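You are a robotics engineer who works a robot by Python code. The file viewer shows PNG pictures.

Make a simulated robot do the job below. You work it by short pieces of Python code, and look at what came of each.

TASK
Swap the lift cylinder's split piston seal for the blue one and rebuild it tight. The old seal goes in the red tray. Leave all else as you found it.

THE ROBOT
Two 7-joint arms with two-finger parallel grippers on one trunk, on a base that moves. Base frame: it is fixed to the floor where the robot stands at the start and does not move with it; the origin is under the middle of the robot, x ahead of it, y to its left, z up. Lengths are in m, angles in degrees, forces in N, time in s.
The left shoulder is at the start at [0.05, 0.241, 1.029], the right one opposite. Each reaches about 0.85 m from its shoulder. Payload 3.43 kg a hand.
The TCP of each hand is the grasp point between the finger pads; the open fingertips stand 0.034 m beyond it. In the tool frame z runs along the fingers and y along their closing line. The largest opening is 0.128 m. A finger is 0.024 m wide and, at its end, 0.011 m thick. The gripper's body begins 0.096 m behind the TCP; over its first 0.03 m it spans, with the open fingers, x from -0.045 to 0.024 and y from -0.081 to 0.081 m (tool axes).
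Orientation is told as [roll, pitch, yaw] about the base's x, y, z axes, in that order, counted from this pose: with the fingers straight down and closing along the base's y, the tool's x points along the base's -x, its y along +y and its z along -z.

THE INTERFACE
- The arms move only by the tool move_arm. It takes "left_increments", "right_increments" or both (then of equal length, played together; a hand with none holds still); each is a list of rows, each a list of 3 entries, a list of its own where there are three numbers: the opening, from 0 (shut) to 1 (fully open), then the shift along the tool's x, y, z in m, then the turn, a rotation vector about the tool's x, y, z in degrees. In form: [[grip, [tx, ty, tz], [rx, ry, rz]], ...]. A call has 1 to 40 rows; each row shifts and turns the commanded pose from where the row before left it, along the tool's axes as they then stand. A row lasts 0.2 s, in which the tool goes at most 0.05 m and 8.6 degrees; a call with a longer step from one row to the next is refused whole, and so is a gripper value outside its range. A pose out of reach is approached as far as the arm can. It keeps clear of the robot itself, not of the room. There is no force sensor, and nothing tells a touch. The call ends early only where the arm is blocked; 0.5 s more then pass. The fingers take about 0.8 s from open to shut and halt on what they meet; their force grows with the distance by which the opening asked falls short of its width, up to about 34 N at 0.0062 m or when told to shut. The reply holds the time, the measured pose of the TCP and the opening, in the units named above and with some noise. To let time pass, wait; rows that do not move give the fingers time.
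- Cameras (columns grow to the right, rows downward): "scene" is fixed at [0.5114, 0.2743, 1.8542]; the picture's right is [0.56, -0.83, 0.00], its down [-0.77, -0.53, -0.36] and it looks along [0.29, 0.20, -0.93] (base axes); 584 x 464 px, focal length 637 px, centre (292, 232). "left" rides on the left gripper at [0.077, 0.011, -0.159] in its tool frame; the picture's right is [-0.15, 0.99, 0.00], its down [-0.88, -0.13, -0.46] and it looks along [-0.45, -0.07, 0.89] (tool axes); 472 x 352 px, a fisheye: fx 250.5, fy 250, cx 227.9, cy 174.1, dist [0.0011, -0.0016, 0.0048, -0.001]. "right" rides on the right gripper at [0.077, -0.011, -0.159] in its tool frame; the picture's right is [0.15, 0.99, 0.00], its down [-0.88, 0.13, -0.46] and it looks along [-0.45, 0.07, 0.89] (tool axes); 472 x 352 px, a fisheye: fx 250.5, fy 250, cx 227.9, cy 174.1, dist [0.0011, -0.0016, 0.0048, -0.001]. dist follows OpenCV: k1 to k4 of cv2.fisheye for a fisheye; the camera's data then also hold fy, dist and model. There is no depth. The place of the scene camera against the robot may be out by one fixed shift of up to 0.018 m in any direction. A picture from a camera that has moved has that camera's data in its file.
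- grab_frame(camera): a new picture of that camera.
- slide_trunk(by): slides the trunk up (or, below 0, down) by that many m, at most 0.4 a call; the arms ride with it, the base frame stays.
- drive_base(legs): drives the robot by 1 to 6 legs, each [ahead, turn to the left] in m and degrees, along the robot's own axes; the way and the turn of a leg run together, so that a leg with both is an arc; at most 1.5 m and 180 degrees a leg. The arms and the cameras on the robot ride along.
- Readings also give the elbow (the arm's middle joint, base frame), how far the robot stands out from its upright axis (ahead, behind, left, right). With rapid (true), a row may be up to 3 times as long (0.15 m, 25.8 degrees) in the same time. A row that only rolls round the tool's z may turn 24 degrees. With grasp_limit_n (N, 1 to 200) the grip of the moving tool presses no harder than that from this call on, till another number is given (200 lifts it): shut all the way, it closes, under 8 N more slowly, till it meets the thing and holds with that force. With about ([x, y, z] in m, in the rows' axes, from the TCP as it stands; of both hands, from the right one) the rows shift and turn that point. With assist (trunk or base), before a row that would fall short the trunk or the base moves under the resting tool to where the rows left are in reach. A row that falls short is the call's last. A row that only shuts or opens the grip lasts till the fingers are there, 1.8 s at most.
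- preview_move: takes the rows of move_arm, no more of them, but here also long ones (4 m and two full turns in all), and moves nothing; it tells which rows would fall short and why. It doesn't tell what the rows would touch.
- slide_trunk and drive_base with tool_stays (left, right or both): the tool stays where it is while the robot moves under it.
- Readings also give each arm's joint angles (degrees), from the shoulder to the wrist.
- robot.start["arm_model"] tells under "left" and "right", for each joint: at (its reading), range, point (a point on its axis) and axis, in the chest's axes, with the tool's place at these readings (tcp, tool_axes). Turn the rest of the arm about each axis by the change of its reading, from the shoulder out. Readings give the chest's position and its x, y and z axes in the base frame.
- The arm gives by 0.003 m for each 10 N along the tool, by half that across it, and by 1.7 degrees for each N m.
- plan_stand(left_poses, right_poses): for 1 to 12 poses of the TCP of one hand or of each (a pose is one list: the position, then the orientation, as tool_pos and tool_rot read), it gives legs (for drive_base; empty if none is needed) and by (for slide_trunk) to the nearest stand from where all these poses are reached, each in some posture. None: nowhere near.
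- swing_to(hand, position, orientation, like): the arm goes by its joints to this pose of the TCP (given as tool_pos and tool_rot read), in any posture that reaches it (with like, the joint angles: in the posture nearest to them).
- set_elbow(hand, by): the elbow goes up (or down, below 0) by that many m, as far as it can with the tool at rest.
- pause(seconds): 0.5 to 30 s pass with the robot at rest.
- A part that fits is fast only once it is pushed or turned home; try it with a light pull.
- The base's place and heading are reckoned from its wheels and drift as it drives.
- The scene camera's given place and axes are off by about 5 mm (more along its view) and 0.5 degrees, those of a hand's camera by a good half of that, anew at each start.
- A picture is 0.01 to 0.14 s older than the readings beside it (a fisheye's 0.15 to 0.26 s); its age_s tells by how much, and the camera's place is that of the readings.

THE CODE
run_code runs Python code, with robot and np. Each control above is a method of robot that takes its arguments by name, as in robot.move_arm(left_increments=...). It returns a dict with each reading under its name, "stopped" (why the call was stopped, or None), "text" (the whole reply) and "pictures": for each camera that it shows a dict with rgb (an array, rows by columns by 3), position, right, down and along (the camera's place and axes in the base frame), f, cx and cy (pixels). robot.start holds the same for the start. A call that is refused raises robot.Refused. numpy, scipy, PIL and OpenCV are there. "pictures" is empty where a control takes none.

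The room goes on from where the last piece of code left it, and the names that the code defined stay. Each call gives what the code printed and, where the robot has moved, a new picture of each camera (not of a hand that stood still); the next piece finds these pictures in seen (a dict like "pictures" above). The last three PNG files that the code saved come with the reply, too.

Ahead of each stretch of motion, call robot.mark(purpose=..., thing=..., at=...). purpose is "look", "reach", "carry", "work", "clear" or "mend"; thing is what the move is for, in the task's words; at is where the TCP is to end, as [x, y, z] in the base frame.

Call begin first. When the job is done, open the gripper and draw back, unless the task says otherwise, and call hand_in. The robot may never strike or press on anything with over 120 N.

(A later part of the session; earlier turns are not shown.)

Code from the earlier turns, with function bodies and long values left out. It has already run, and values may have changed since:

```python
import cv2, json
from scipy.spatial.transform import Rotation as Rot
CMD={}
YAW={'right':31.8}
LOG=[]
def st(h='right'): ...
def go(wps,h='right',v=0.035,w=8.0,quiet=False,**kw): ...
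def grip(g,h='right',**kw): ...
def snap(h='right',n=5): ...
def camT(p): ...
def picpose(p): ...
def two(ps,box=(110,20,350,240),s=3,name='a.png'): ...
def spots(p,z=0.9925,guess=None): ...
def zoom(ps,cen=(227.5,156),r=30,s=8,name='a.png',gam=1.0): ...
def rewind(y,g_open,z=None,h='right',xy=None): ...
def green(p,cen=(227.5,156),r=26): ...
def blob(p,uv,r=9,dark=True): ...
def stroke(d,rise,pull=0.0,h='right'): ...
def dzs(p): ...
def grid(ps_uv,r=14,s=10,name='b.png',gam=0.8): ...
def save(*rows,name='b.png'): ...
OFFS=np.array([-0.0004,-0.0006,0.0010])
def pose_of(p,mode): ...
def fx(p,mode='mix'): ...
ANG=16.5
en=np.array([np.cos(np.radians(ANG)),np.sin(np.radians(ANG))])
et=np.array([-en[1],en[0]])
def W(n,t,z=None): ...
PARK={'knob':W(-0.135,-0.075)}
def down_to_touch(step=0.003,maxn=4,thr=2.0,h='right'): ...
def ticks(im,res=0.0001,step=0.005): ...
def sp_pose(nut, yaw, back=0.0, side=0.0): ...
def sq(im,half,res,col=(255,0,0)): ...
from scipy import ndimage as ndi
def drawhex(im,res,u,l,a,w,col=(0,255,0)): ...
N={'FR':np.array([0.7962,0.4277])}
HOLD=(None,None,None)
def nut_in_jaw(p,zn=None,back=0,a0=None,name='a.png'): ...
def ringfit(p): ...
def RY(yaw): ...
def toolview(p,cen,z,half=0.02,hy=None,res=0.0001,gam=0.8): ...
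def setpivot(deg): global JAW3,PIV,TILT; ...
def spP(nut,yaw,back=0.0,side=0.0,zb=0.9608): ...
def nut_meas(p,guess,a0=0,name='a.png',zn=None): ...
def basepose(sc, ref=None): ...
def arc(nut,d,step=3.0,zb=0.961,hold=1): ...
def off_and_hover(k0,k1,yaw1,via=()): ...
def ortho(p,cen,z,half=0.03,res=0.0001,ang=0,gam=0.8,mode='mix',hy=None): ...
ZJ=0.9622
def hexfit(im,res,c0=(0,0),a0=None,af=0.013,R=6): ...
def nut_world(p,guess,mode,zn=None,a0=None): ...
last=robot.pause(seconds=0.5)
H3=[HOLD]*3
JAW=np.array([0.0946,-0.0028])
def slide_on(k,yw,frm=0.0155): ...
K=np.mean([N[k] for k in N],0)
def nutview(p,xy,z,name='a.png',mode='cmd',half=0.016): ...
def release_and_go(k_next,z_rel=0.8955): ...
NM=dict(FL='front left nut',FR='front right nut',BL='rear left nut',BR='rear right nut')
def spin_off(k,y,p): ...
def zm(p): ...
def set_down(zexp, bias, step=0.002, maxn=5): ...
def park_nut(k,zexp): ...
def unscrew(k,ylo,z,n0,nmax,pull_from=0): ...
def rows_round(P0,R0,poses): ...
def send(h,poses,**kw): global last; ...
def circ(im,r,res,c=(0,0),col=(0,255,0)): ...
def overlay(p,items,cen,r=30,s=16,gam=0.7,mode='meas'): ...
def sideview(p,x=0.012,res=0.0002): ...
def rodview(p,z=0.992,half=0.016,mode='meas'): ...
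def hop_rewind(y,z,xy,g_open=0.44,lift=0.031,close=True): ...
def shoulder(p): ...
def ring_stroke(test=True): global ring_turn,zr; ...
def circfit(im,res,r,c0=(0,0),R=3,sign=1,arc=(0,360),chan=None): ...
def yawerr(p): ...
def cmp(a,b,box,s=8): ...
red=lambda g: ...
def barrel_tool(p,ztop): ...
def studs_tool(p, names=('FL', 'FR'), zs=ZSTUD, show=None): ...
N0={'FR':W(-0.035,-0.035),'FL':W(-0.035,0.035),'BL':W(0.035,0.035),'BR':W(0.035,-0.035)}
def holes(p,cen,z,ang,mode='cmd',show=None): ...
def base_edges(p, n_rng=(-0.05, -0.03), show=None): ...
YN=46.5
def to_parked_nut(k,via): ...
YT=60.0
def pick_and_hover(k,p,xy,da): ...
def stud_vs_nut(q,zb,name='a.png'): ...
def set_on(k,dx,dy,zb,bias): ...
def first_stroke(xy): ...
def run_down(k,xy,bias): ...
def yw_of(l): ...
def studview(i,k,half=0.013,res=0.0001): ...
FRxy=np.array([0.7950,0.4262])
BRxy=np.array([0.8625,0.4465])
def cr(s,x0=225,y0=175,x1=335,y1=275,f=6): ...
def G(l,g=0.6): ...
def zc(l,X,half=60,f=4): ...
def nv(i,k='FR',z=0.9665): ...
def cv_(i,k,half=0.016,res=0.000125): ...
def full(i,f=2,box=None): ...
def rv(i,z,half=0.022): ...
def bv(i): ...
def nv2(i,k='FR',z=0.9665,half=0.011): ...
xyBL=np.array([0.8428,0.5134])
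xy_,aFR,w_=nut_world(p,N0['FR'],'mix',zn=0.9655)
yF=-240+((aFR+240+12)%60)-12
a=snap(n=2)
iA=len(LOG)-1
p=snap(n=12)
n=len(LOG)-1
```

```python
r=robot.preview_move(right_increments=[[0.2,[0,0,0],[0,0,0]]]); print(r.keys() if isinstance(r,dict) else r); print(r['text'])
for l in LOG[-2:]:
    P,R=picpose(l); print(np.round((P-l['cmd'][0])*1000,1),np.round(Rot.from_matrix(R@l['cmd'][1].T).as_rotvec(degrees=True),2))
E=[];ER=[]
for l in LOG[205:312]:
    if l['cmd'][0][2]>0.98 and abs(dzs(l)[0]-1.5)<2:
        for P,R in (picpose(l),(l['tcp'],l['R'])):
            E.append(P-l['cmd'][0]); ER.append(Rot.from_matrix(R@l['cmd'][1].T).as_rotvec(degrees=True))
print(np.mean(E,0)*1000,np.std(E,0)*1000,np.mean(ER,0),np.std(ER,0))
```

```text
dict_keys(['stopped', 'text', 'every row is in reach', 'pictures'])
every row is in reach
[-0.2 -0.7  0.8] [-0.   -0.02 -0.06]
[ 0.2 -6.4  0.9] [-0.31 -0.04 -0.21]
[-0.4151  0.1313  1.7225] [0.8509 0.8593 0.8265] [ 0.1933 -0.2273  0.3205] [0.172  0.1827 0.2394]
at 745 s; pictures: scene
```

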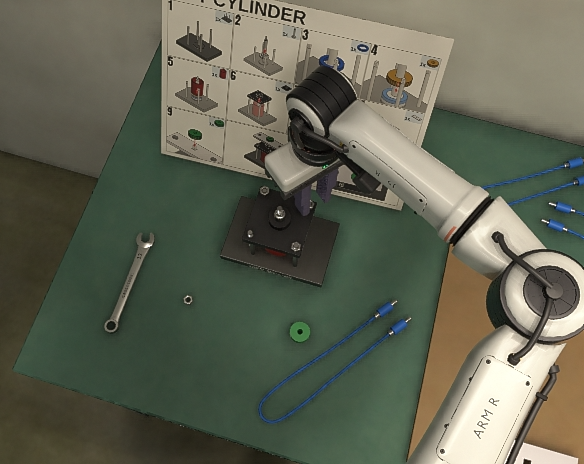

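```python
robot.mark(purpose='reach',thing=NM['BR'],at=[*BRxy,1.011])
r=robot.swing_to(hand='right',position=[float(BRxy[0]),float(BRxy[1]),1.011],orientation=[0,0,67],like=list(last['right_joint angles']))
print(r['text']); last=r
CMD['right']=[np.array([*BRxy,1.011]),RY(67),0.2]; YAW['right']=67; st()
p=snap(n=6); print(picpose(p)[0],nut_world(p,N0['BR'],'mix',zn=0.968))
```

```text
time: 745.9
left_tool_pos: [0.1995, 0.8507, 1.2307]
left_tool_rot: [0.0, 0.0, 49.3]
left_grip_width: 0.128
left_joint angles: [-13.1, 127.1, 27.8, 85.5, 125.8, -101.9, 12.8]
left_elbow: [-0.0255, 0.6637, 1.3915]
right_tool_pos: [0.8618, 0.4467, 1.01]
right_tool_rot: [-0.2, 0.3, 66.9]
right_grip_width: 0.0261
right_joint angles: [102.2, 50.3, -101.4, 82.0, -82.2, 89.4, -166.7]
right_elbow: [0.7888, 0.1568, 1.2482]
trunk travel left (down, up): [-0.38, 0.021]
robot x, y, heading: [0.2649, 0.2648, 49.0]
stands out: [0.574, 0.28, 0.551, 0.533]
chest position: [0.2672, 0.2647, 1.2071]
chest axes: [[0.6525, 0.7578, 0.0], [-0.7578, 0.6525, 0.0], [0.0, 0.0, 1.0]]
t 745.9 cmd [0.8625 0.4465 1.011 ] 67 err mm [-0.7  0.2 -1. ] deg [-0.35 -0.07 -0.1 ] w 0.0261 q [102.2, 50.3, -101.4, 82.0, -82.2, 89.4, -166.7]
[0.8635 0.4456 1.0111] (array([0.8618, 0.446 ]), np.float64(7.540506688705166), np.float64(0.013118108292272406))
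at 746 s; pictures: scene, right
```

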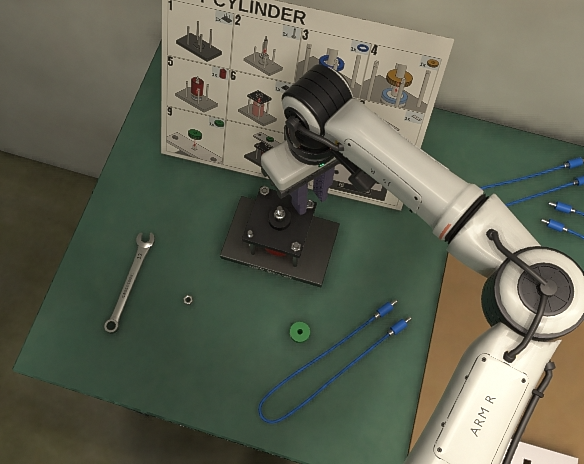

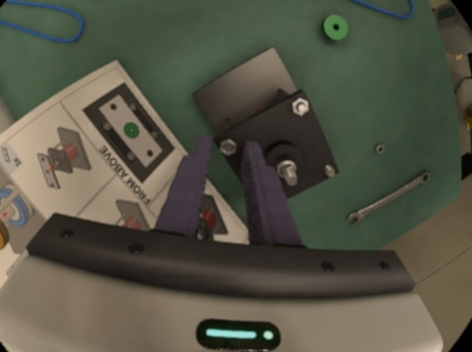

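```python
print(OFFS)
Rold=Rot.from_rotvec([0.19,-0.23,0.32],degrees=True).as_matrix()
CMD['right']=[np.array([*BRxy,1.011])-np.array([-0.0004,0.0001,0.0016]),Rold.T@RY(67),0.2]
from scipy.optimize import least_squares
def protr(l,k,z=0.9665,show=False,cen=None):
    l=LOG[l] if isinstance(l,(int,np.integer)) else l
    c=fx(l,'meas')['position']; d=N0[k]-c[:2]; s=np.linalg.norm(d)/(c[2]-0.970); a=np.degrees(np.arctan2(d[1],d[0])); dd=d/np.linalg.norm(d)
    im0=ortho(l,N0[k],z,half=0.018,res=0.0001,ang=a,gam=0.8,mode='meas'); u,lf,ca,w=hexfit(im0,0.0001)
    cen=N0[k]+u*dd+lf*np.array([-dd[1],dd[0]]); res=0.0002
    im=ortho(l,cen,z,half=0.011,res=res,ang=a,gam=1.0,mode='meas').astype(float).mean(2); m=im.shape[0]
    I,J=np.mgrid[:m,:m]; U=(m/2-.5-I)*res*1000; L=(m/2-.5-J)*res*1000
    rng=np.linalg.norm(np.r_[d,c[2]-z]); sig=0.85*rng/0.25/(res*1000)*0.8; sg=(sig*np.hypot(1,s),sig)
    soft=lambda x:np.clip(0.5-x/0.2,0,1)
    def layers(x):
        cu,cl,h,an=x; uu=U-cu; ll=L-cl; r=np.hypot(uu,ll); off=s*h
        hx=np.max([uu*np.cos(np.radians(an+30+60*j))+ll*np.sin(np.radians(an+30+60*j)) for j in range(6)],0)-6.5
        top=soft(np.hypot(uu-off,ll)-3.1); side=soft(np.hypot(uu-np.clip(uu,0,max(off-0.3,0)),ll)-3.7)*(1-top)
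        ring=soft(r-4.4)*(1-top-side).clip(0,1); nut=soft(hx)*(1-top-side-ring).clip(0,1); bg=(1-top-side-ring-nut).clip(0,1)
        B=[top,side,side*ll/4,side*(ll/4)**2,ring,nut,nut*uu/7,nut*ll/7,bg,bg*uu/9,bg*ll/9,bg*(ll/9)**2,bg*uu*ll/81]
        return np.stack([ndi.gaussian_filter(b,sg) for b in B],-1)
    mask=np.hypot(U-0.5,L)<8.3
    def resid(x):
        A=layers(x)[mask]; co=np.linalg.lstsq(A,im[mask],rcond=None)[0]; return A@co-im[mask]
    best=min((least_squares(resid,[0,0,h0,ca],diff_step=None,x_scale=[1,1,2,10],jac=lambda x:np.stack([(resid(x+e)-resid(x-e))/(2*e.sum()) for e in np.diag([.08,.08,.15,1.])],1),max_nfev=15) for h0 in (2.5,5.5)),key=lambda r:r.cost)
    x=best.x; rel=np.sqrt(2*best.cost/mask.sum())/im[mask].std()
    if show:
        A=layers(x); co=np.linalg.lstsq(A[mask],im[mask],rcond=None)[0]; o=np.hstack([im,(A@co)*mask]); o=np.clip(o/im.max()*255,0,255).astype(np.uint8)
        return x[2],s,rel,(a+x[3])%60,cv2.resize(np.dstack([o]*3),None,fx=1.5,fy=1.5)
    return round(x[2],2),round(s,2),round(rel,2),round((a+x[3])%60,1)
for k_,ii in (('FR',(61,73,74,75,83,84,85,87,89,261,269,297,300,316,317)),('BR',(73,74,75,76,55,297,282,284)),('BL',(55,60,61))):
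    print(k_,[(i,*map(float,protr(i,k_))) for i in ii])
```

```text
[-0.0004 -0.0006  0.001 ]
FR [(61, 1.23, 0.28, 0.25, 5.5), (73, 4.85, 0.49, 0.16, 2.4), (74, 4.07, 0.13, 0.15, 3.9), (75, 3.99, 0.13, 0.17, 4.6), (83, 4.88, 0.62, 0.22, 2.7), (84, 4.68, 0.66, 0.19, 2.1), (85, 4.59, 0.34, 0.14, 3.2), (87, 4.42, 0.34, 0.14, 4.2), (89, 4.24, 0.34, 0.19, 6.8), (261, 5.98, 0.34, 0.17, 10.7), (269, 6.13, 0.66, 0.23, 6.3), (297, 5.48, 0.89, 0.25, 39.4), (300, 6.37, 0.28, 0.26, 42.1), (316, 4.56, 0.38, 0.14, 25.9), (317, 4.67, 0.36, 0.14, 24.8)]
BR [(73, 4.25, 0.12, 0.17, 60.0), (74, 2.94, 0.28, 0.33, 1.7), (75, 2.76, 0.28, 0.34, 3.8), (76, 3.85, 0.27, 0.37, 5.0), (55, 1.3, 0.24, 0.38, 0.1), (297, 3.53, 0.8, 0.28, 6.2), (282, 4.51, 0.36, 0.26, 7.7), (284, 2.17, 0.19, 0.18, 8.2)]
BL [(55, 2.49, 0.45, 0.28, 0.3), (60, 5.9, 0.27, 0.25, 7.0), (61, 3.25, 0.73, 0.59, 34.7)]
at 746 s; pictures: none, as the robot has not moved
```

```python
robot.mark(purpose='work',thing=NM['BR'],at=[*BRxy,0.996])
go([([*BRxy,1.004],67,0.2,0.008),([*BRxy,0.9958],67,0.2,0.008),HOLD]); grip(0); a=snap(n=2); print(zm(a),a['w'])
for d in (150,150):
    stroke(-d,-0.00125*d/360); b=snap(n=1); print(YAW['right'],round(zm(b),4),b['w'],round(yawerr(b),2))
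    if b['w']>0.0126: break
robot.mark(purpose='reach',thing=NM['BL'],at=[*xyBL,1.0])
grip(0.2)
go([([*BRxy,1.014],None,0.2,0.02),([*(BRxy+0.003*en),1.046],-190,0.2),([*(K+0.036*en),1.048],-80,0.2),([*xyBL,1.044],18,0.2),([*xyBL,1.012],36,0.2,0.02)]+H3,w=20)
p=snap(n=10); print('BL',nut_world(p,N0['BL'],'mix',zn=0.9715),'FR',protr(p,'FR'),'BR',protr(p,'BR'))
```

```text
t 746.8 cmd [0.8625 0.4465 0.9958] 67 err mm [-0.5 -1.3  2.1] deg [ 0.34 -0.4   0.32] w 0.0261 q [100.9, 51.2, -101.6, 83.2, -83.0, 87.4, -166.8]
t 747.6 cmd [0.8625 0.4465 0.9958] 67 err mm [-0.7 -1.1  2.1] deg [ 0.36 -0.08  0.42] w 0.0122 q [100.8, 51.2, -101.5, 83.2, -83.0, 87.4, -166.9]
0.9984349707299928 0.0122
-83 0.9977 0.0122 0.22
-233 0.9966 0.0122 0.37
t 752.2 cmd [0.8625 0.4465 0.9948] -233 err mm [-0.  -0.9  2.4] deg [ 0.06 -0.33  0.32] w 0.0261 q [105.7, 50.0, -109.2, 83.1, -79.5, 84.3, 132.8]
t 756.3 cmd [0.8428 0.5134 1.012 ] 36 err mm [-1.4  0.   2. ] deg [ 0.1  -0.05  0.22] w 0.0261 q [98.2, 39.0, -96.1, 72.8, -83.8, 90.9, -133.5]
BL (array([0.8418, 0.5127]), np.float64(33.47870718609578), np.float64(0.01309829758469776)) FR (np.float64(4.73), np.float64(0.18), np.float64(0.16), np.float64(26.0)) BR (np.float64(2.05), np.float64(0.39), np.float64(0.38), np.float64(8.2))
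at 756 s; pictures: scene, right
```

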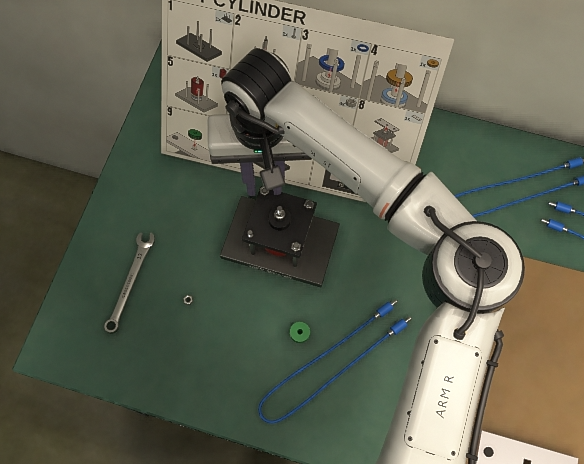

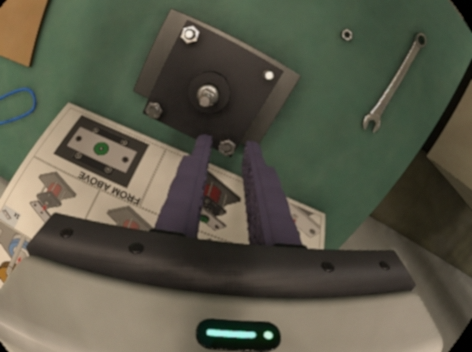

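```python
k='BL'; robot.mark(purpose='work',thing=NM[k],at=[*xyBL,0.996])
go([([*xyBL,0.9988],35,0.2,0.008),HOLD],quiet=True); grip(0); a=snap(n=2); print(zm(a),a['w'])
stroke(-275,-0.002); a=snap(n=1); za=zm(a)
go([([*xyBL,CMD['right'][0][2]+0.005],None,0,0.0025),HOLD],quiet=True); b=snap(n=1); print('after stroke',round(za,4),'after pull',round(zm(b),4),'yaw err',round(yawerr(a),2),a['w'])
assert zm(b)-za<0.0015
zbot=0.9645; tot=275+24; bias=0.0016
for i in range(3):
    rewind(YT,0.19,z=zbot+0.0352-bias); a=snap(n=1); assert 0.011<a['w']<0.0128
    stroke(-300,-0.00104); zbot-=0.00104; tot+=300; b=snap(n=1); print(tot,'z',round(zm(a),4),round(zm(b),4),'yaw err',round(yawerr(b),2),'w',b['w'])
    if b['w']>0.0126: break
go([HOLD],quiet=True); p=snap(n=8); print('FR',protr(p,'FR'),'BR',protr(p,'BR'))
```

```text
t 757.9 cmd [0.8428 0.5134 0.9988] 35 err mm [-0.8 -0.2  1.3] deg [ 0.14 -0.28  0.42] w 0.0121 q [96.9, 39.2, -96.5, 73.2, -84.5, 89.4, -132.4]
1.0002390993499968 0.0121
after stroke 0.9986 after pull 0.9989 yaw err -0.08 0.0121
t 765.6 cmd [0.8428 0.5134 0.9981] 60.0 err mm [-0.9 -1.4  1.9] deg [ 0.19 -0.04  0.42] w 0.0121 q [96.5, 39.5, -96.0, 73.4, -84.7, 89.4, -157.5]
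599 z 0.9999 0.9981 yaw err 0.33 w 0.0121
t 772.6 cmd [0.8428 0.5134 0.9971] 60.0 err mm [-0.8 -0.3  3. ] deg [ 0.36 -0.14  0.52] w 0.0121 q [96.0, 39.6, -95.2, 73.6, -85.3, 89.7, -157.5]
899 z 1.0001 0.9983 yaw err 0.28 w 0.0121
t 779.6 cmd [0.8428 0.5134 0.9961] 60.0 err mm [-1.2  0.1  0.3] deg [ 0.14 -0.13  0.42] w 0.0121 q [96.6, 39.3, -96.3, 73.2, -84.6, 89.3, -157.5]
1199 z 0.9962 0.9955 yaw err 0.26 w 0.0121
FR (np.float64(4.61), np.float64(0.55), np.float64(0.15), np.float64(25.0)) BR (np.float64(2.95), np.float64(0.16), np.float64(0.17), np.float64(7.2))
at 783 s; pictures: scene, right
```

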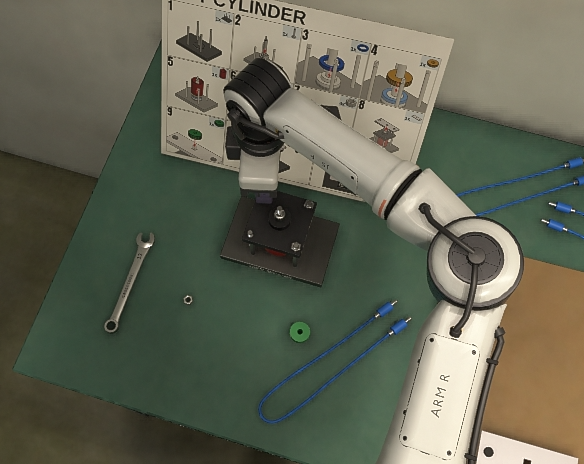

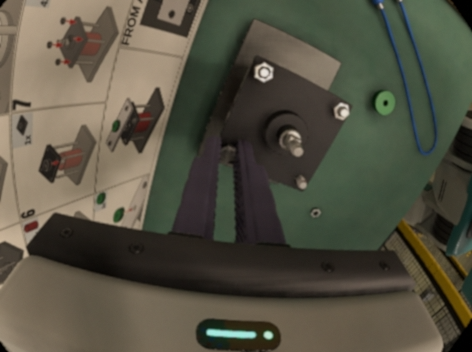

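```python
def feel(steps,tot,drop=True):
    for d in steps:
        stroke(-d,-0.00125*d/360 if drop else 0); tot+=d; b=snap(n=1); print(tot,'yaw',YAW['right'],'z',round(zm(b),4),'yaw err',round(yawerr(b),2),'w',b['w'])
        if b['w']>0.0125: return tot,True
    return tot,False
rewind(YT,0.19,z=0.9945); a=snap(n=1); print(zm(a),a['w'])
tot,hit=feel([96,48],tot)
p=snap(n=8); print('FR',protr(p,'FR'),'BR',protr(p,'BR'))
if not hit: tot,hit=feel([48,48,60],tot)
```

```text
t 786.9 cmd [0.8428 0.5134 0.9945] 60.0 err mm [-1.5  0.5  1.1] deg [0.24 0.04 0.42] w 0.0121 q [95.9, 39.4, -95.9, 73.2, -84.9, 89.0, -157.5]
0.996083398111851 0.0121
1295 yaw -36.0 z 0.9953 yaw err 0.31 w 0.0121
1343 yaw -84.0 z 0.9957 yaw err 0.43 w 0.0121
FR (np.float64(5.04), np.float64(0.91), np.float64(0.3), np.float64(25.7)) BR (np.float64(4.34), np.float64(0.82), np.float64(0.23), np.float64(9.9))
1391 yaw -132.0 z 0.9956 yaw err 0.0 w 0.0121
1439 yaw -180.0 z 0.995 yaw err 0.19 w 0.0121
1499 yaw -240.0 z 0.9952 yaw err 0.36 w 0.0121
at 793 s; pictures: scene
```

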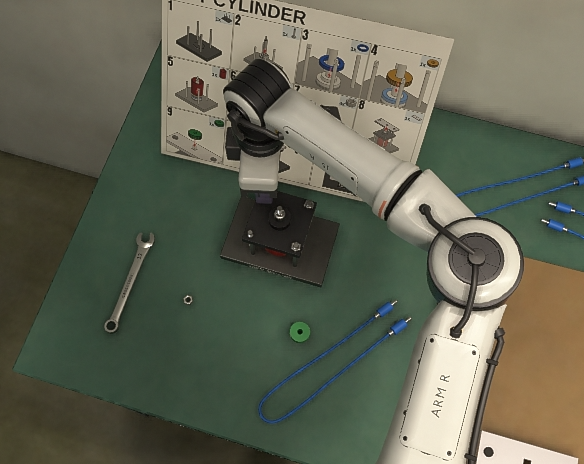

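```python
rewind(YT,0.19,z=0.9940); a=snap(n=1); print(zm(a),a['w'])
tot,hit=feel([36,36,36,36],tot,drop=False)
go([HOLD],quiet=True); p=snap(n=8); print(p['w'],yawerr(p))
save(ticks(toolview(p,(0,0),zm(p)-0.9665,half=0.014,hy=0.016,res=0.00005,gam=0.7),0.00005,0.001),name='a.png')
```

```text
t 797.4 cmd [0.8428 0.5134 0.994 ] 60.0 err mm [-1.3  1.3  4.1] deg [ 0.35 -0.37  0.12] w 0.012 q [95.2, 39.6, -94.6, 73.6, -86.0, 89.5, -157.0]
0.9986150324660726 0.012
1535 yaw 24.0 z 0.999 yaw err 0.98 w 0.0123
1571 yaw -12.0 z 0.9988 yaw err 0.26 w 0.0137
0.0137 0.24623974101228638
at 800 s; pictures: scene, right, a.png
```

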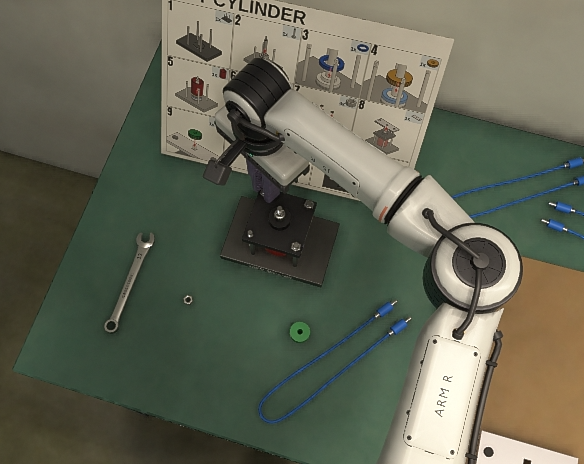

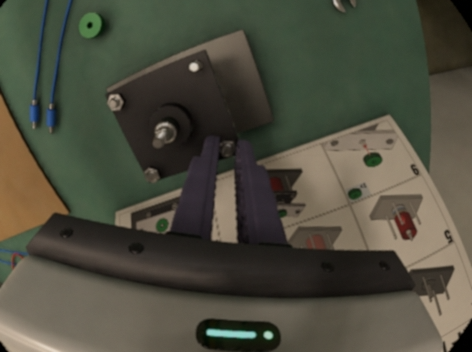

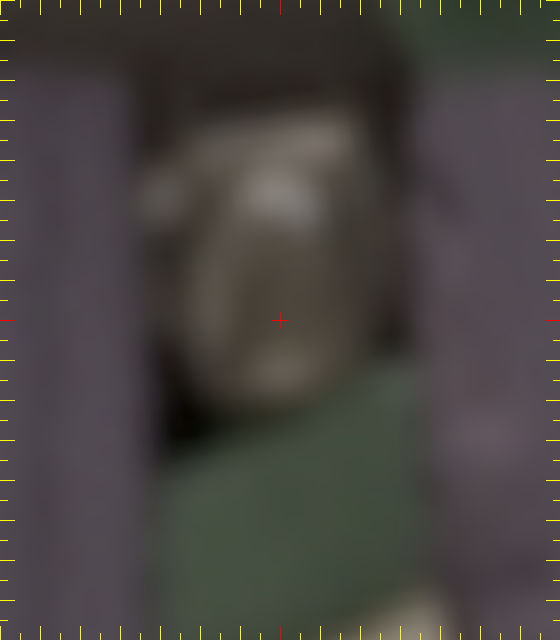

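```python
robot.mark(purpose='reach',thing=NM['BR'],at=[*BRxy,0.996])
grip(0.2)
go([([*xyBL,1.012],None,0.2,0.02),([*(xyBL+0.003*en),1.03],5,0.2),([*(K+0.04*en),1.032],16,0.2),([*(BRxy+0.003*en),1.026],55,0.2),([*BRxy,1.012],67,0.2,0.02),([*BRxy,0.9942],67,0.2,0.008),HOLD],w=16)
grip(0); a=snap(n=6); print(zm(a),a['w'],'FR',protr(a,'FR'))
robot.mark(purpose='work',thing=NM['BR'],at=[*BRxy,0.995])
tot=1193
tot,hit=feel([210,45,45],tot)
if not hit:
    rewind(67,0.19,z=0.9936); a=snap(n=1); print(zm(a),a['w'])
    tot,hit=feel([36,36,36,36],tot,drop=False)
```

```text
t 800.5 cmd [0.8428 0.5134 0.994 ] -12.0 err mm [-3.2 -0.2  1.2] deg [ 0.1  -0.37  0.42] w 0.0258 q [97.2, 39.2, -97.4, 73.5, -84.1, 88.7, -85.1]
t 803.3 cmd [0.8626 0.4465 0.9942] 67 err mm [-0.9  0.4  0.6] deg [ 0.42 -0.23  0.32] w 0.0258 q [96.1, 51.5, -94.9, 83.2, -86.3, 90.0, -166.6]
t 804.2 cmd [0.8626 0.4465 0.9942] 67 err mm [-0.7  0.2  0.5] deg [ 0.38 -0.32  0.32] w 0.012 q [96.1, 51.5, -94.9, 83.2, -86.4, 89.9, -166.5]
0.9953877624539518 0.012 FR (np.float64(4.6), np.float64(0.4), np.float64(0.15), np.float64(26.1))
1403 yaw -143 z 0.9951 yaw err 0.24 w 0.012
1448 yaw -188 z 0.9948 yaw err 0.38 w 0.012
1493 yaw -233 z 0.9954 yaw err 0.31 w 0.012
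t 812.6 cmd [0.8626 0.4465 0.9936] 67 err mm [-0.9  0.5  2.2] deg [ 0.15 -0.11  0.42] w 0.012 q [96.8, 51.3, -95.5, 82.8, -85.8, 90.2, -166.7]
0.996385592832429 0.012
1529 yaw 31 z 0.9966 yaw err 0.36 w 0.0119
1565 yaw -5 z 0.9958 yaw err 0.35 w 0.012
1601 yaw -41 z 0.9959 yaw err 0.92 w 0.0128
at 816 s; pictures: scene, right
```

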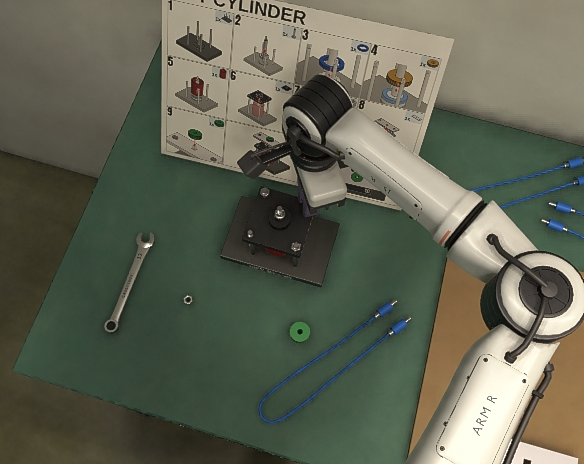

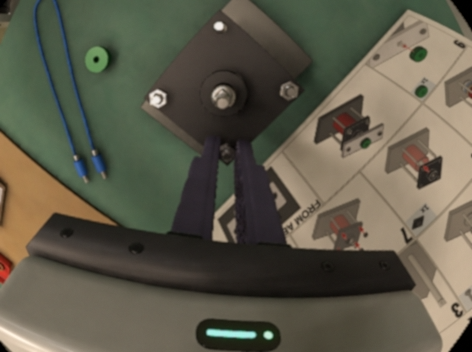

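```python
p=snap(n=8); print('FR',protr(p,'FR'),'BL',protr(p,'BL'),'BRang',nut_world(p,N0['BR'],'mix'))
robot.mark(purpose='clear',thing=NM['BR'],at=[*BRxy,1.046])
grip(0.22)
k='FL'
p,xy,da=to_parked_nut(k,[([*BRxy,1.014],None,0.22,0.02),([*(BRxy-0.004*en),1.046],-30,0.22),([*(K-0.03*en+0.01*et),1.047],0,0.22),([*(PARK[k]+0.03*en),1.0],35,0.22),([*PARK[k],0.965],44,0.22)])
```

```text
FR (np.float64(5.06), np.float64(0.34), np.float64(0.22), np.float64(26.6)) BL (np.float64(3.93), np.float64(0.29), np.float64(0.37), np.float64(24.8)) BRang (array([0.8641, 0.4481]), np.float64(35.05080645798057), np.float64(0.012957206115068362))
t 816.2 cmd [0.8626 0.4465 0.9936] -41 err mm [-2.1  0.7  1.9] deg [ 0.32 -0.08  0.52] w 0.0281 q [96.7, 51.3, -96.4, 83.0, -85.8, 89.1, -58.7]
t 819.9 cmd [0.6579 0.5368 0.909 ] 46.5 err mm [ 1.4 -1.6  0.3] deg [ 0.25 -0.17  0.22] w 0.0281 q [88.0, 30.9, -99.1, 97.5, -93.3, 80.0, -110.4]
nut off 0.5 -2.7 angle 0.9 dz [0.3 0.7]
at 820 s; pictures: scene, right, a.png
```

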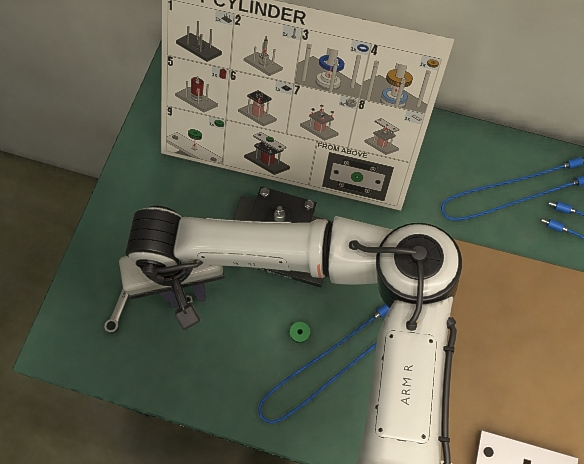

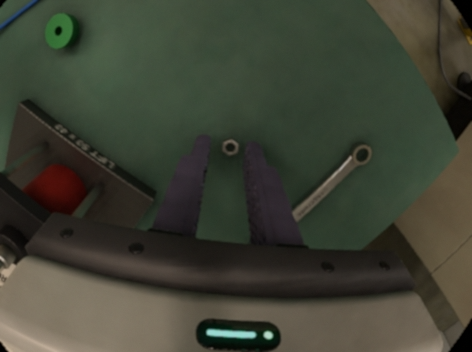

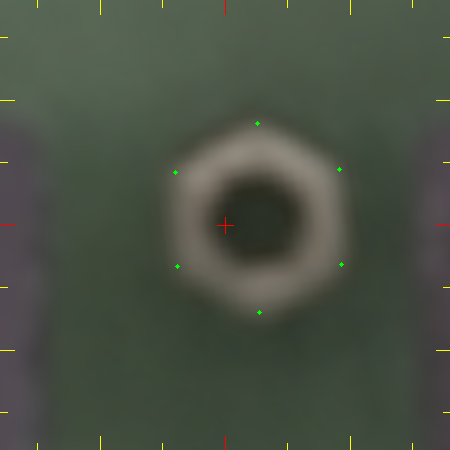

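```python
xy=xy+0.6*((p['tcp']+picpose(p)[0])/2-p['cmd'][0])[:2]
go([([*xy,0.8945],YN+da,0.2,0.007),HOLD],quiet=True); grip(0); a=snap(n=2); zb=zm(a)-0.8605; print('nut bottom at tool z',round(zb,4))
assert 0.011<a['w']<0.0135
n1=N0[k]+[0.0006,0.0004]
robot.mark(purpose='carry',thing=NM[k],at=[*n1,1.01])
go([([*xy,0.92],None,0,0.025),([*(xy+0.01*en),1.0],50,0),([*(n1-0.025*en),1.03],57,0),([*n1,1.022],YT,0,0.015),([*n1,0.9748+zb-0.0014],YT,0,0.007)]+H3)
q2=snap(); print('nut bottom',round(zm(q2)-zb,4),q2['tcp'],picpose(q2)[0])
c1=stud_vs_nut(q2,zb)
```

```text
t 821.9 cmd [0.6562 0.5375 0.8945] 47.4 err mm [ 1.4  0.6 -0.1] deg [ 0.24 -0.02  0.32] w 0.0125 q [86.6, 30.3, -99.9, 97.0, -94.6, 78.8, -111.0]
nut bottom at tool z 0.0349
t 825.2 cmd [0.7757 0.4937 1.0084] 60.0 err mm [ 0.6 -1.5  2. ] deg [ 0.19 -0.05  0.22] w 0.0124 q [96.7, 44.3, -92.9, 91.6, -85.3, 91.3, -143.7]
nut bottom 0.9751 [0.7763 0.4922 1.0104] [0.7757 0.4905 1.0097]
hole (x,left,r) [-0.2  0.3  3.6] dz [2.  1.4]
at 825 s; pictures: scene, right, a.png
```

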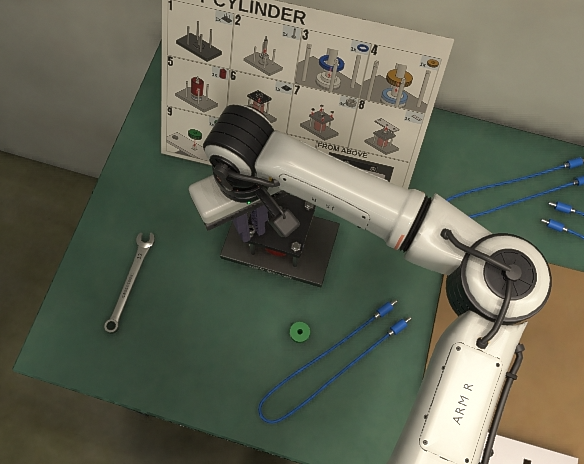

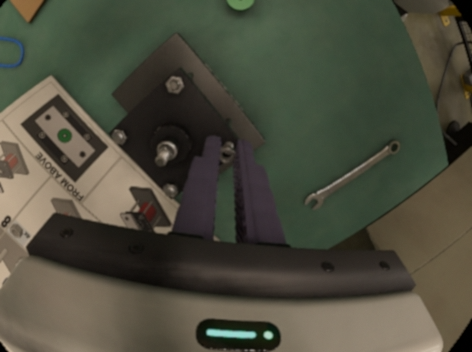

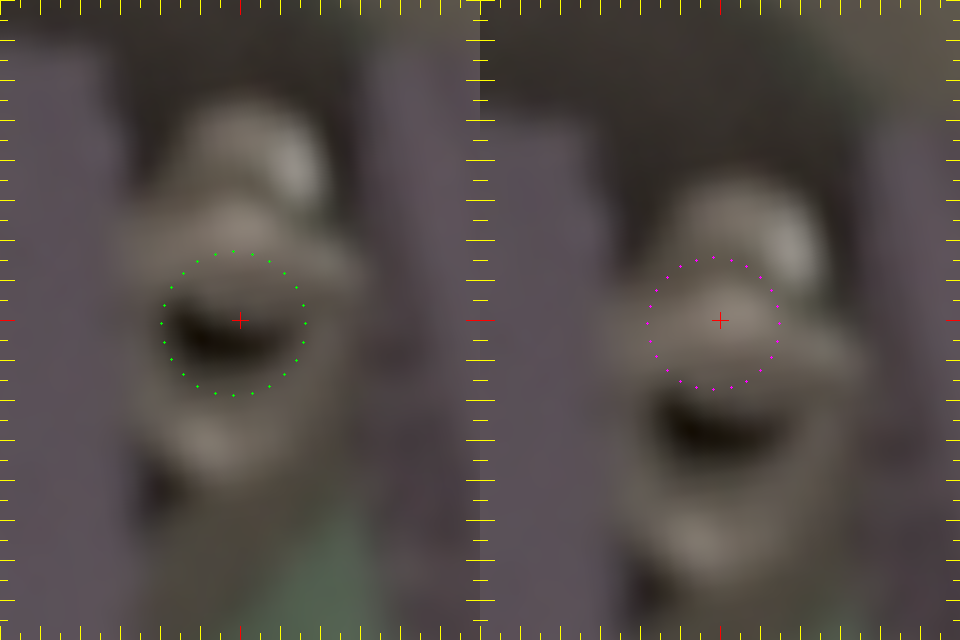

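```python
xy=CMD['right'][0][:2]+(CMD['right'][1]@np.array([0.0005,0.0008,0]))[:2]
robot.mark(purpose='work',thing=NM[k],at=[*xy,1.0])
go([([*xy,1.0065],None,0,0.002),([*xy,0.9655+zb-0.0015-0.0016],None,0,0.0025)]+H3)
q2=snap(); print('nut bottom',round(zm(q2)-zb,4),q2['tcp'],picpose(q2)[0],q2['w'])
save(ticks(toolview(q2,(0,0),zb-0.0065,half=0.014,hy=0.016,res=0.00005,gam=0.7),0.00005,0.001),name='a.png')
```

```text
t 827.1 cmd [0.7747 0.4937 0.9974] 60.0 err mm [-0.6 -0.9  2.3] deg [ 0.09 -0.22  0.22] w 0.0124 q [95.7, 44.2, -93.3, 91.9, -86.1, 90.5, -143.3]
nut bottom 0.9653 [0.7741 0.4928 0.9997] [0.7747 0.4904 1.0009] 0.0124
at 827 s; pictures: scene, right, a.png
```

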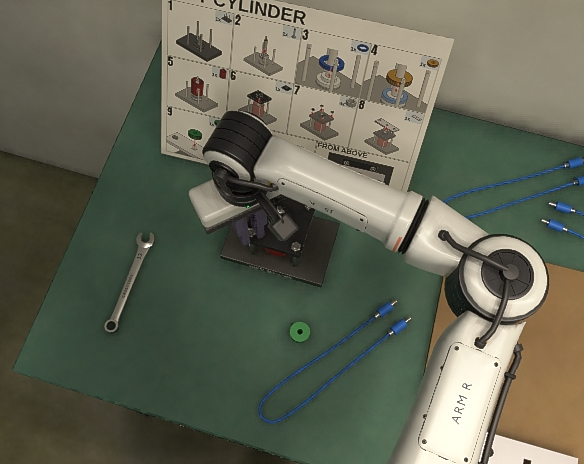

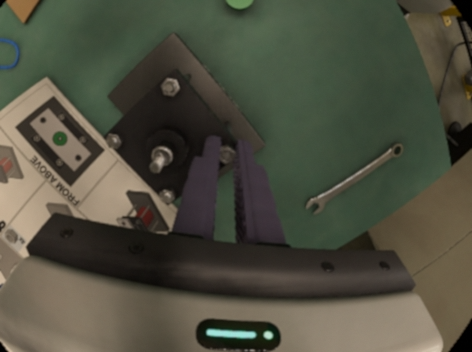

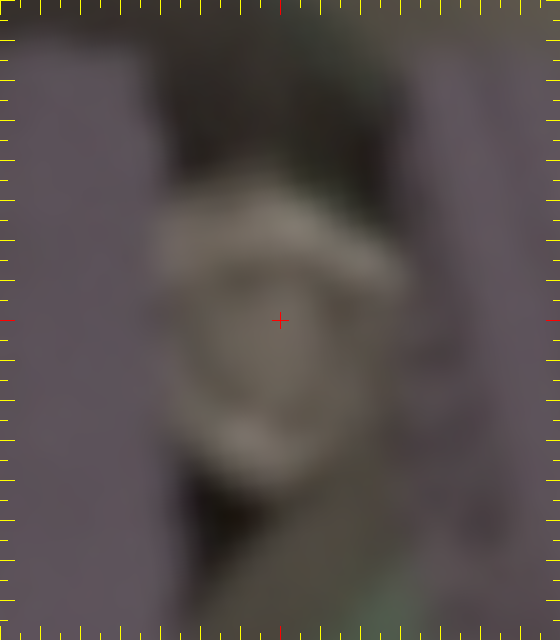

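```python
xyFL=np.array([0.7752,0.4935])
ok,za=first_stroke(xy); print(ok); assert ok
zbot=0.9645; tot=300; bias=0.0016
for i in range(3):
    rewind(YT,0.19,z=zbot+0.0352-bias,xy=xyFL); a=snap(n=1); assert 0.011<a['w']<0.0128
    stroke(-300,-0.00104); zbot-=0.00104; tot+=300; b=snap(n=1); print(tot,'z',round(zm(a),4),round(zm(b),4),'yaw err',round(yawerr(b),2),'w',b['w'])
    assert b['w']<0.0126
rewind(YT,0.19,z=0.9945); a=snap(n=6); print(zm(a),a['w'],'FR',protr(a,'FR'))
tot,hit=feel([156,48,48,48],tot)
if not hit:
    rewind(YT,0.19,z=0.9936); a=snap(n=1); print(zm(a),a['w'])
    tot,hit=feel([36,36,36,36],tot,drop=False)
```

```text
after stroke 0.9992 after pull 0.9991 yaw err -0.22
True
t 835.2 cmd [0.7752 0.4935 0.9981] 60.0 err mm [-0.5 -1.6  0.3] deg [-0.1  -0.34  0.32] w 0.0124 q [97.2, 43.9, -95.1, 91.7, -85.1, 89.8, -143.5]
600 z 0.9995 0.9988 yaw err 0.1 w 0.0124
t 842.2 cmd [0.7752 0.4935 0.9971] 60.0 err mm [-1.1  0.2  1.1] deg [ 0.09 -0.22  0.42] w 0.0124 q [95.7, 44.0, -93.8, 91.7, -86.1, 89.9, -143.5]
900 z 0.9988 0.9983 yaw err 0.07 w 0.0124
t 849.2 cmd [0.7752 0.4935 0.996 ] 60.0 err mm [-1.3 -1.   0.7] deg [ 0.09 -0.22  0.42] w 0.0124 q [95.5, 44.2, -93.3, 91.8, -86.1, 90.2, -143.6]
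1200 z 0.9965 0.9967 yaw err 0.05 w 0.0124
t 856.3 cmd [0.7752 0.4935 0.9945] 60.0 err mm [-1.4 -0.4  2.3] deg [-0.1  -0.34  0.32] w 0.0124 q [96.1, 44.0, -94.1, 91.8, -85.8, 90.0, -143.4]
0.9971781927497583 0.0124 FR (np.float64(1.06), np.float64(0.27), np.float64(0.23), np.float64(26.6))
1356 yaw -96.0 z 0.9962 yaw err 0.3 w 0.0124
1404 yaw -144.0 z 0.9955 yaw err 0.26 w 0.0124
1452 yaw -192.0 z 0.9965 yaw err 1.04 w 0.0126
at 860 s; pictures: scene, right
```

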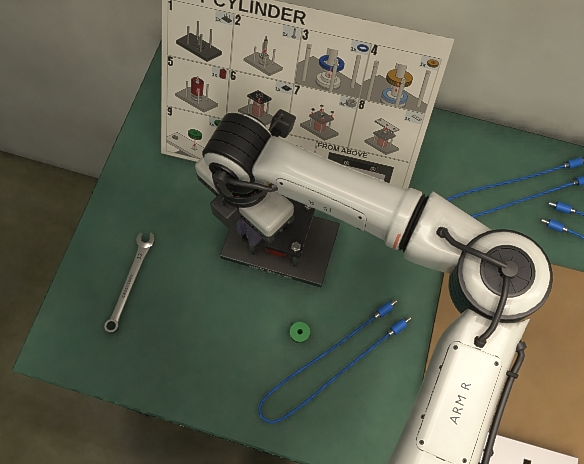

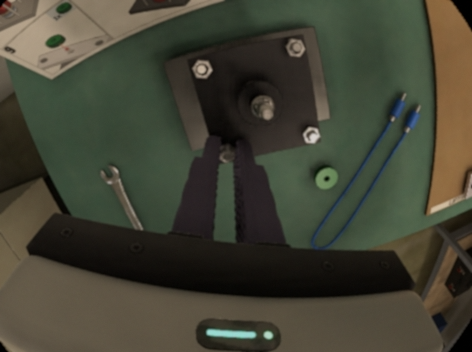

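```python
p=snap(n=10); NA={}
for k_ in ('FR','BL','BR','FL'):
    NA[k_]=nut_world(p,N0[k_],'mix',zn=0.9665); print(k_,NA[k_], protr(p,k_) if k_!='FL' else '')
for i in list(range(31,51)):
    l=LOG[i]; P,R=pose_of(l,'meas'); Pc,Rc=l['cmd']; print(i,round(yw_of(l),1),np.round(Rc.T@(P-Pc)*1000,1),np.round(Rot.from_matrix(R@Rc.T).as_rotvec(degrees=True),2),l['w'])
SP=np.array(PARK['spanner'])
robot.mark(purpose='clear',thing=NM['FL'],at=[*xyFL,1.02])
grip(0.22)
robot.mark(purpose='reach',thing='spanner',at=[*SP,0.895])
go([([*xyFL,1.016],None,0.22,0.02),([*(xyFL-0.04*en+0.03*et),1.02],-185,0.26),([*SP,0.96],-165,0.26),([*SP,0.925],-163.5,0.26),([*SP,0.908],-163.5,0.26,0.011)]+H3)
p=snap(n=8)
save(np.hstack([ticks(toolview(l,(0.015,0),z,half=0.03,hy=0.105,res=0.0002,gam=0.8),0.0002) for l,z in ((p,zm(p)-0.8605-0.004),(LOG[53],0.030))]),name='a.png')
```

```text
FR (array([0.7894, 0.4265]), np.float64(21.462183345363197), np.float64(0.013081839267914327)) (np.float64(4.87), np.float64(0.47), np.float64(0.19), np.float64(22.0))
BL (array([0.8431, 0.5078]), np.float64(21.47163666848229), np.float64(0.013084324199312132)) (np.float64(3.76), np.float64(0.14), np.float64(0.14), np.float64(20.5))
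BR (array([0.8569, 0.4404]), np.float64(24.146906809053892), np.float64(0.0130263834097965)) (np.float64(5.57), np.float64(0.25), np.float64(0.22), np.float64(25.4))
FL (array([0.7764, 0.4941]), np.float64(53.67497982249667), np.float64(0.013084502433159997)) 
31 -118.3 [-0.7  0.3 -1.4] [ 0.61 -0.19  0.12] 0.0125
32 -118.3 [-1.1 -0.7 -0.7] [ 0.18 -0.13  0.15] 0.0123
33 -118.2 [-0.6 -0.7  0.4] [ 0.1  -0.17  0.11] 0.0123
34 -118.2 [-0.5 -1.1  0. ] [ 0.14 -0.14  0.28] 0.0123
35 -118.2 [-2.3 -0.9  0.1] [ 0.   -0.07  0.1 ] 0.0123
36 -112.2 [-0.8 -1.1  1. ] [-0.15 -0.41 -0.06] 0.0123
37 -103.2 [-1.2 -1.4  0.2] [-0.3  -0.1   0.12] 0.0123
38 -73.2 [-0.8 -1.8  0.8] [-0.37  0.26  0.13] 0.0123
39 -118.3 [-0.3  1.1  0.9] [-0.11 -0.2   0.43] 0.0123
40 -118.5 [ 0.3 -0.2  0.7] [-0.09  0.05  0.41] 0.0123
41 -118.5 [-1.  -0.1 -0.1] [-0.07 -0.02  0.28] 0.0123
42 -114.5 [-1.6 -0.8 -0.2] [ 0.25 -0.14 -0.13] 0.0123
43 -73.5 [-0.3 -0.8  0.5] [ 0.24 -0.35  0.01] 0.0123
44 -178.5 [ 1.5 -1.  -0.9] [ 0.19 -0.19  0.02] 0.0123
45 -178.5 [ 0.5 -0.6  0.7] [ 0.18 -0.11 -0.09] 0.0123
46 -178.5 [ 1.  -0.7  1.3] [ 0.09 -0.19  0.11] 0.0123
47 -133.5 [-0.3 -0.3  0.6] [ 0.08 -0.32  0.01] 0.0123
48 121.5 [-1.3 -1.   1.1] [ 0.26 -0.04  0.19] 0.0123
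49 121.5 [-2.9 -0.6  0.8] [0.23 0.01 0.14] 0.0123
50 163.5 [-0.7 -1.4  1.1] [0.47 0.02 0.39] 0.0123
t 860.8 cmd [0.7752 0.4935 0.9936] -192.0 err mm [-2.1 -0.3  0.8] deg [-0.02 -0.44  0.52] w 0.0284 q [100.2, 43.6, -100.5, 92.1, -83.2, 86.3, 108.4]
t 863.9 cmd [0.6151 0.6284 0.908 ] -163.5 err mm [-2.1 -2.1  2.2] deg [ 0.11 -0.51  0.32] w 0.0331 q [90.2, 11.7, -101.9, 77.6, -87.8, 78.5, 98.2]
at 864 s; pictures: scene, right, a.png
```

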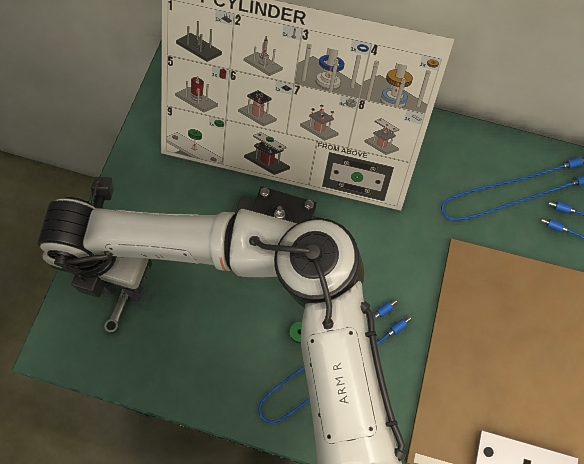

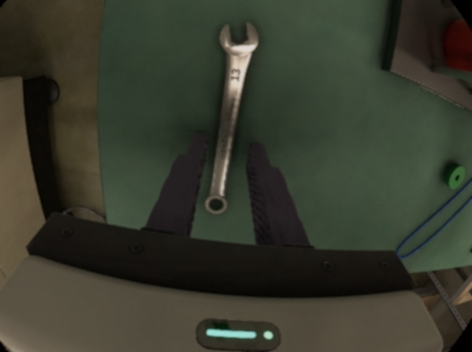

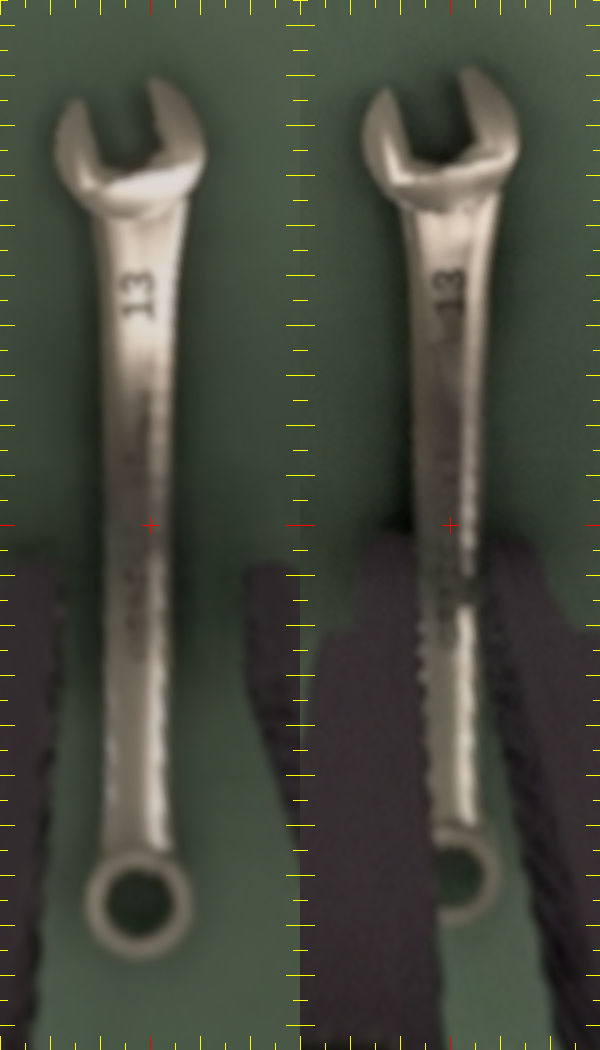

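```python
SP=np.array([0.6112,0.6283])
go([([*SP,0.8975],-163.5,0.22,0.006),([*SP,0.8932],-163.5,0.2,0.004),HOLD]); grip(0); a=snap(n=8); print(zm(a),a['w'])
setpivot(0)
robot.mark(purpose='carry',thing='spanner',at=[*spP(N['FR'],-109,0.02,0,ZJ+0.015)])
save(np.hstack([ticks(toolview(l,(0.015,0),0.030,half=0.03,hy=0.105,res=0.0002,gam=0.8),0.0002) for l in (a,LOG[28],LOG[29])]),name='a.png')
save(np.hstack([ticks(toolview(l,JAW,0.029,half=0.02,hy=0.02,res=0.00008,gam=0.8),0.00008,0.001) for l in (a,LOG[29])]),name='b.png')
print(ringfit(a),ringfit(LOG[29]),N,JAW)
```

```text
t 865.6 cmd [0.6112 0.6283 0.8932] -163.5 err mm [-1.3 -2.4  1.9] deg [ 0.2  -0.48  0.32] w 0.0255 q [88.6, 11.0, -102.7, 77.0, -88.9, 77.1, 98.6]
t 866.2 cmd [0.6112 0.6283 0.8932] -163.5 err mm [-1.3 -2.4  1.9] deg [ 0.2  -0.48  0.32] w 0.0122 q [88.6, 11.0, -102.7, 77.0, -88.9, 77.1, 98.6]
0.894489667971866 0.0122
0.6 -0.1 {'FR': array([0.7962, 0.4271]), 'BR': array([0.8625, 0.4451]), 'FL': array([0.7753, 0.4943]), 'BL': array([0.8432, 0.513 ])} [ 0.0946 -0.0028]
at 866 s; pictures: scene, right, a.png, b.png
```

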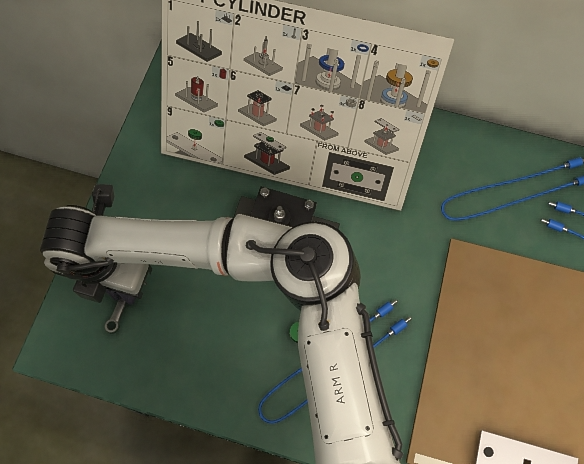

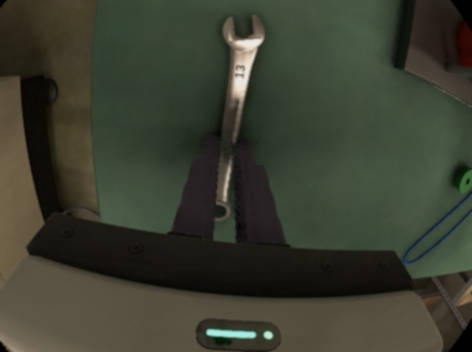

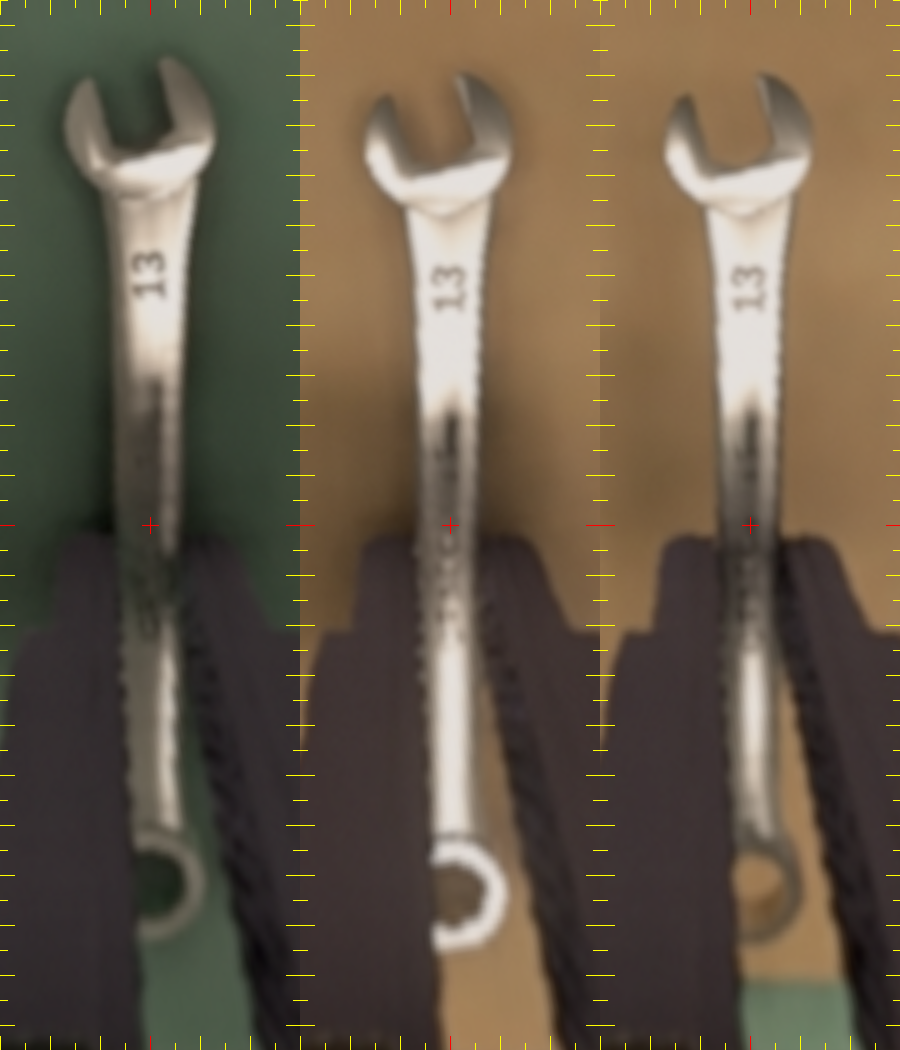

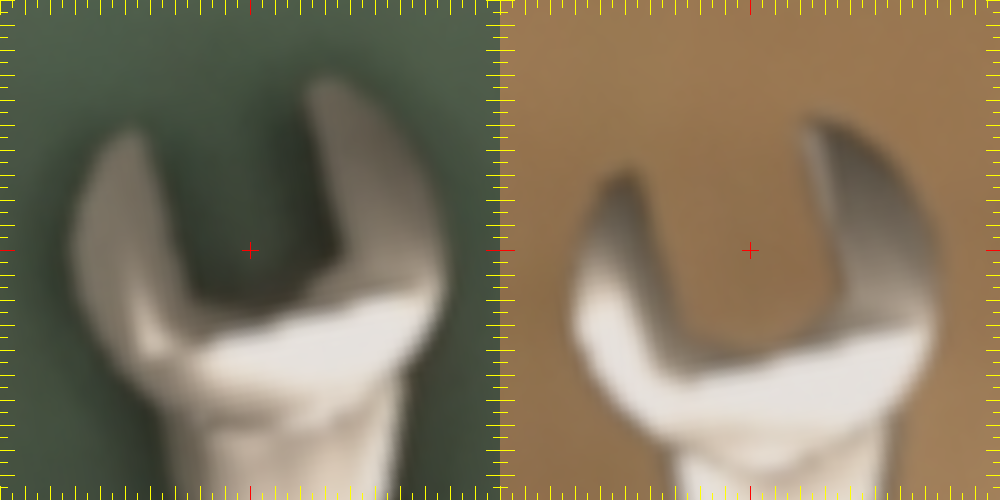

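```python
JAW=np.array([0.0977,-0.0027]); setpivot(0); print(JAW3)
nFR=np.array([0.7958,0.4263]); yw=-49
robot.mark(purpose='carry',thing='spanner',at=[*spP(nFR,yw,0.02,0,ZJ+0.004)])
go([([*SP,0.92],None,0,0.025),([0.615,0.60,1.0],-163.5,0),([0.645,0.45,1.025],-160,0),(spP(nFR,-125,0.04,0,0.988),-125,0),(spP(nFR,-85,0.034,0,0.984),-85,0),(spP(nFR,yw,0.026,0,0.976),yw,0,0.02),(spP(nFR,yw,0.02,0,ZJ+0.004),yw,0,0.008)]+H3)
p=snap(n=8); xy,da,im=nut_meas(p,nFR); print(p['tcp'],picpose(p)[0],'FR',protr(p,'FR'))
```

```text
[ 0.0977 -0.0027  0.034 ]
t 872.3 cmd [0.8786 0.3431 1.0002] -49 err mm [-1.5 -0.8  2. ] deg [ 0.38 -0.2   0.22] w 0.0122 q [98.5, 69.6, -96.1, 95.7, -87.0, 91.1, -55.9]
ahead 19.43 left -1.22 mm, angle vs jaw 0.3, AF 13.08 xy [0.797 0.427] corner 26.3 ring 0.9
[0.8771 0.3423 1.0022] [0.8765 0.3425 1.0011] FR (np.float64(5.12), np.float64(0.23), np.float64(0.36), np.float64(26.1))
at 872 s; pictures: scene, right, a.png
```

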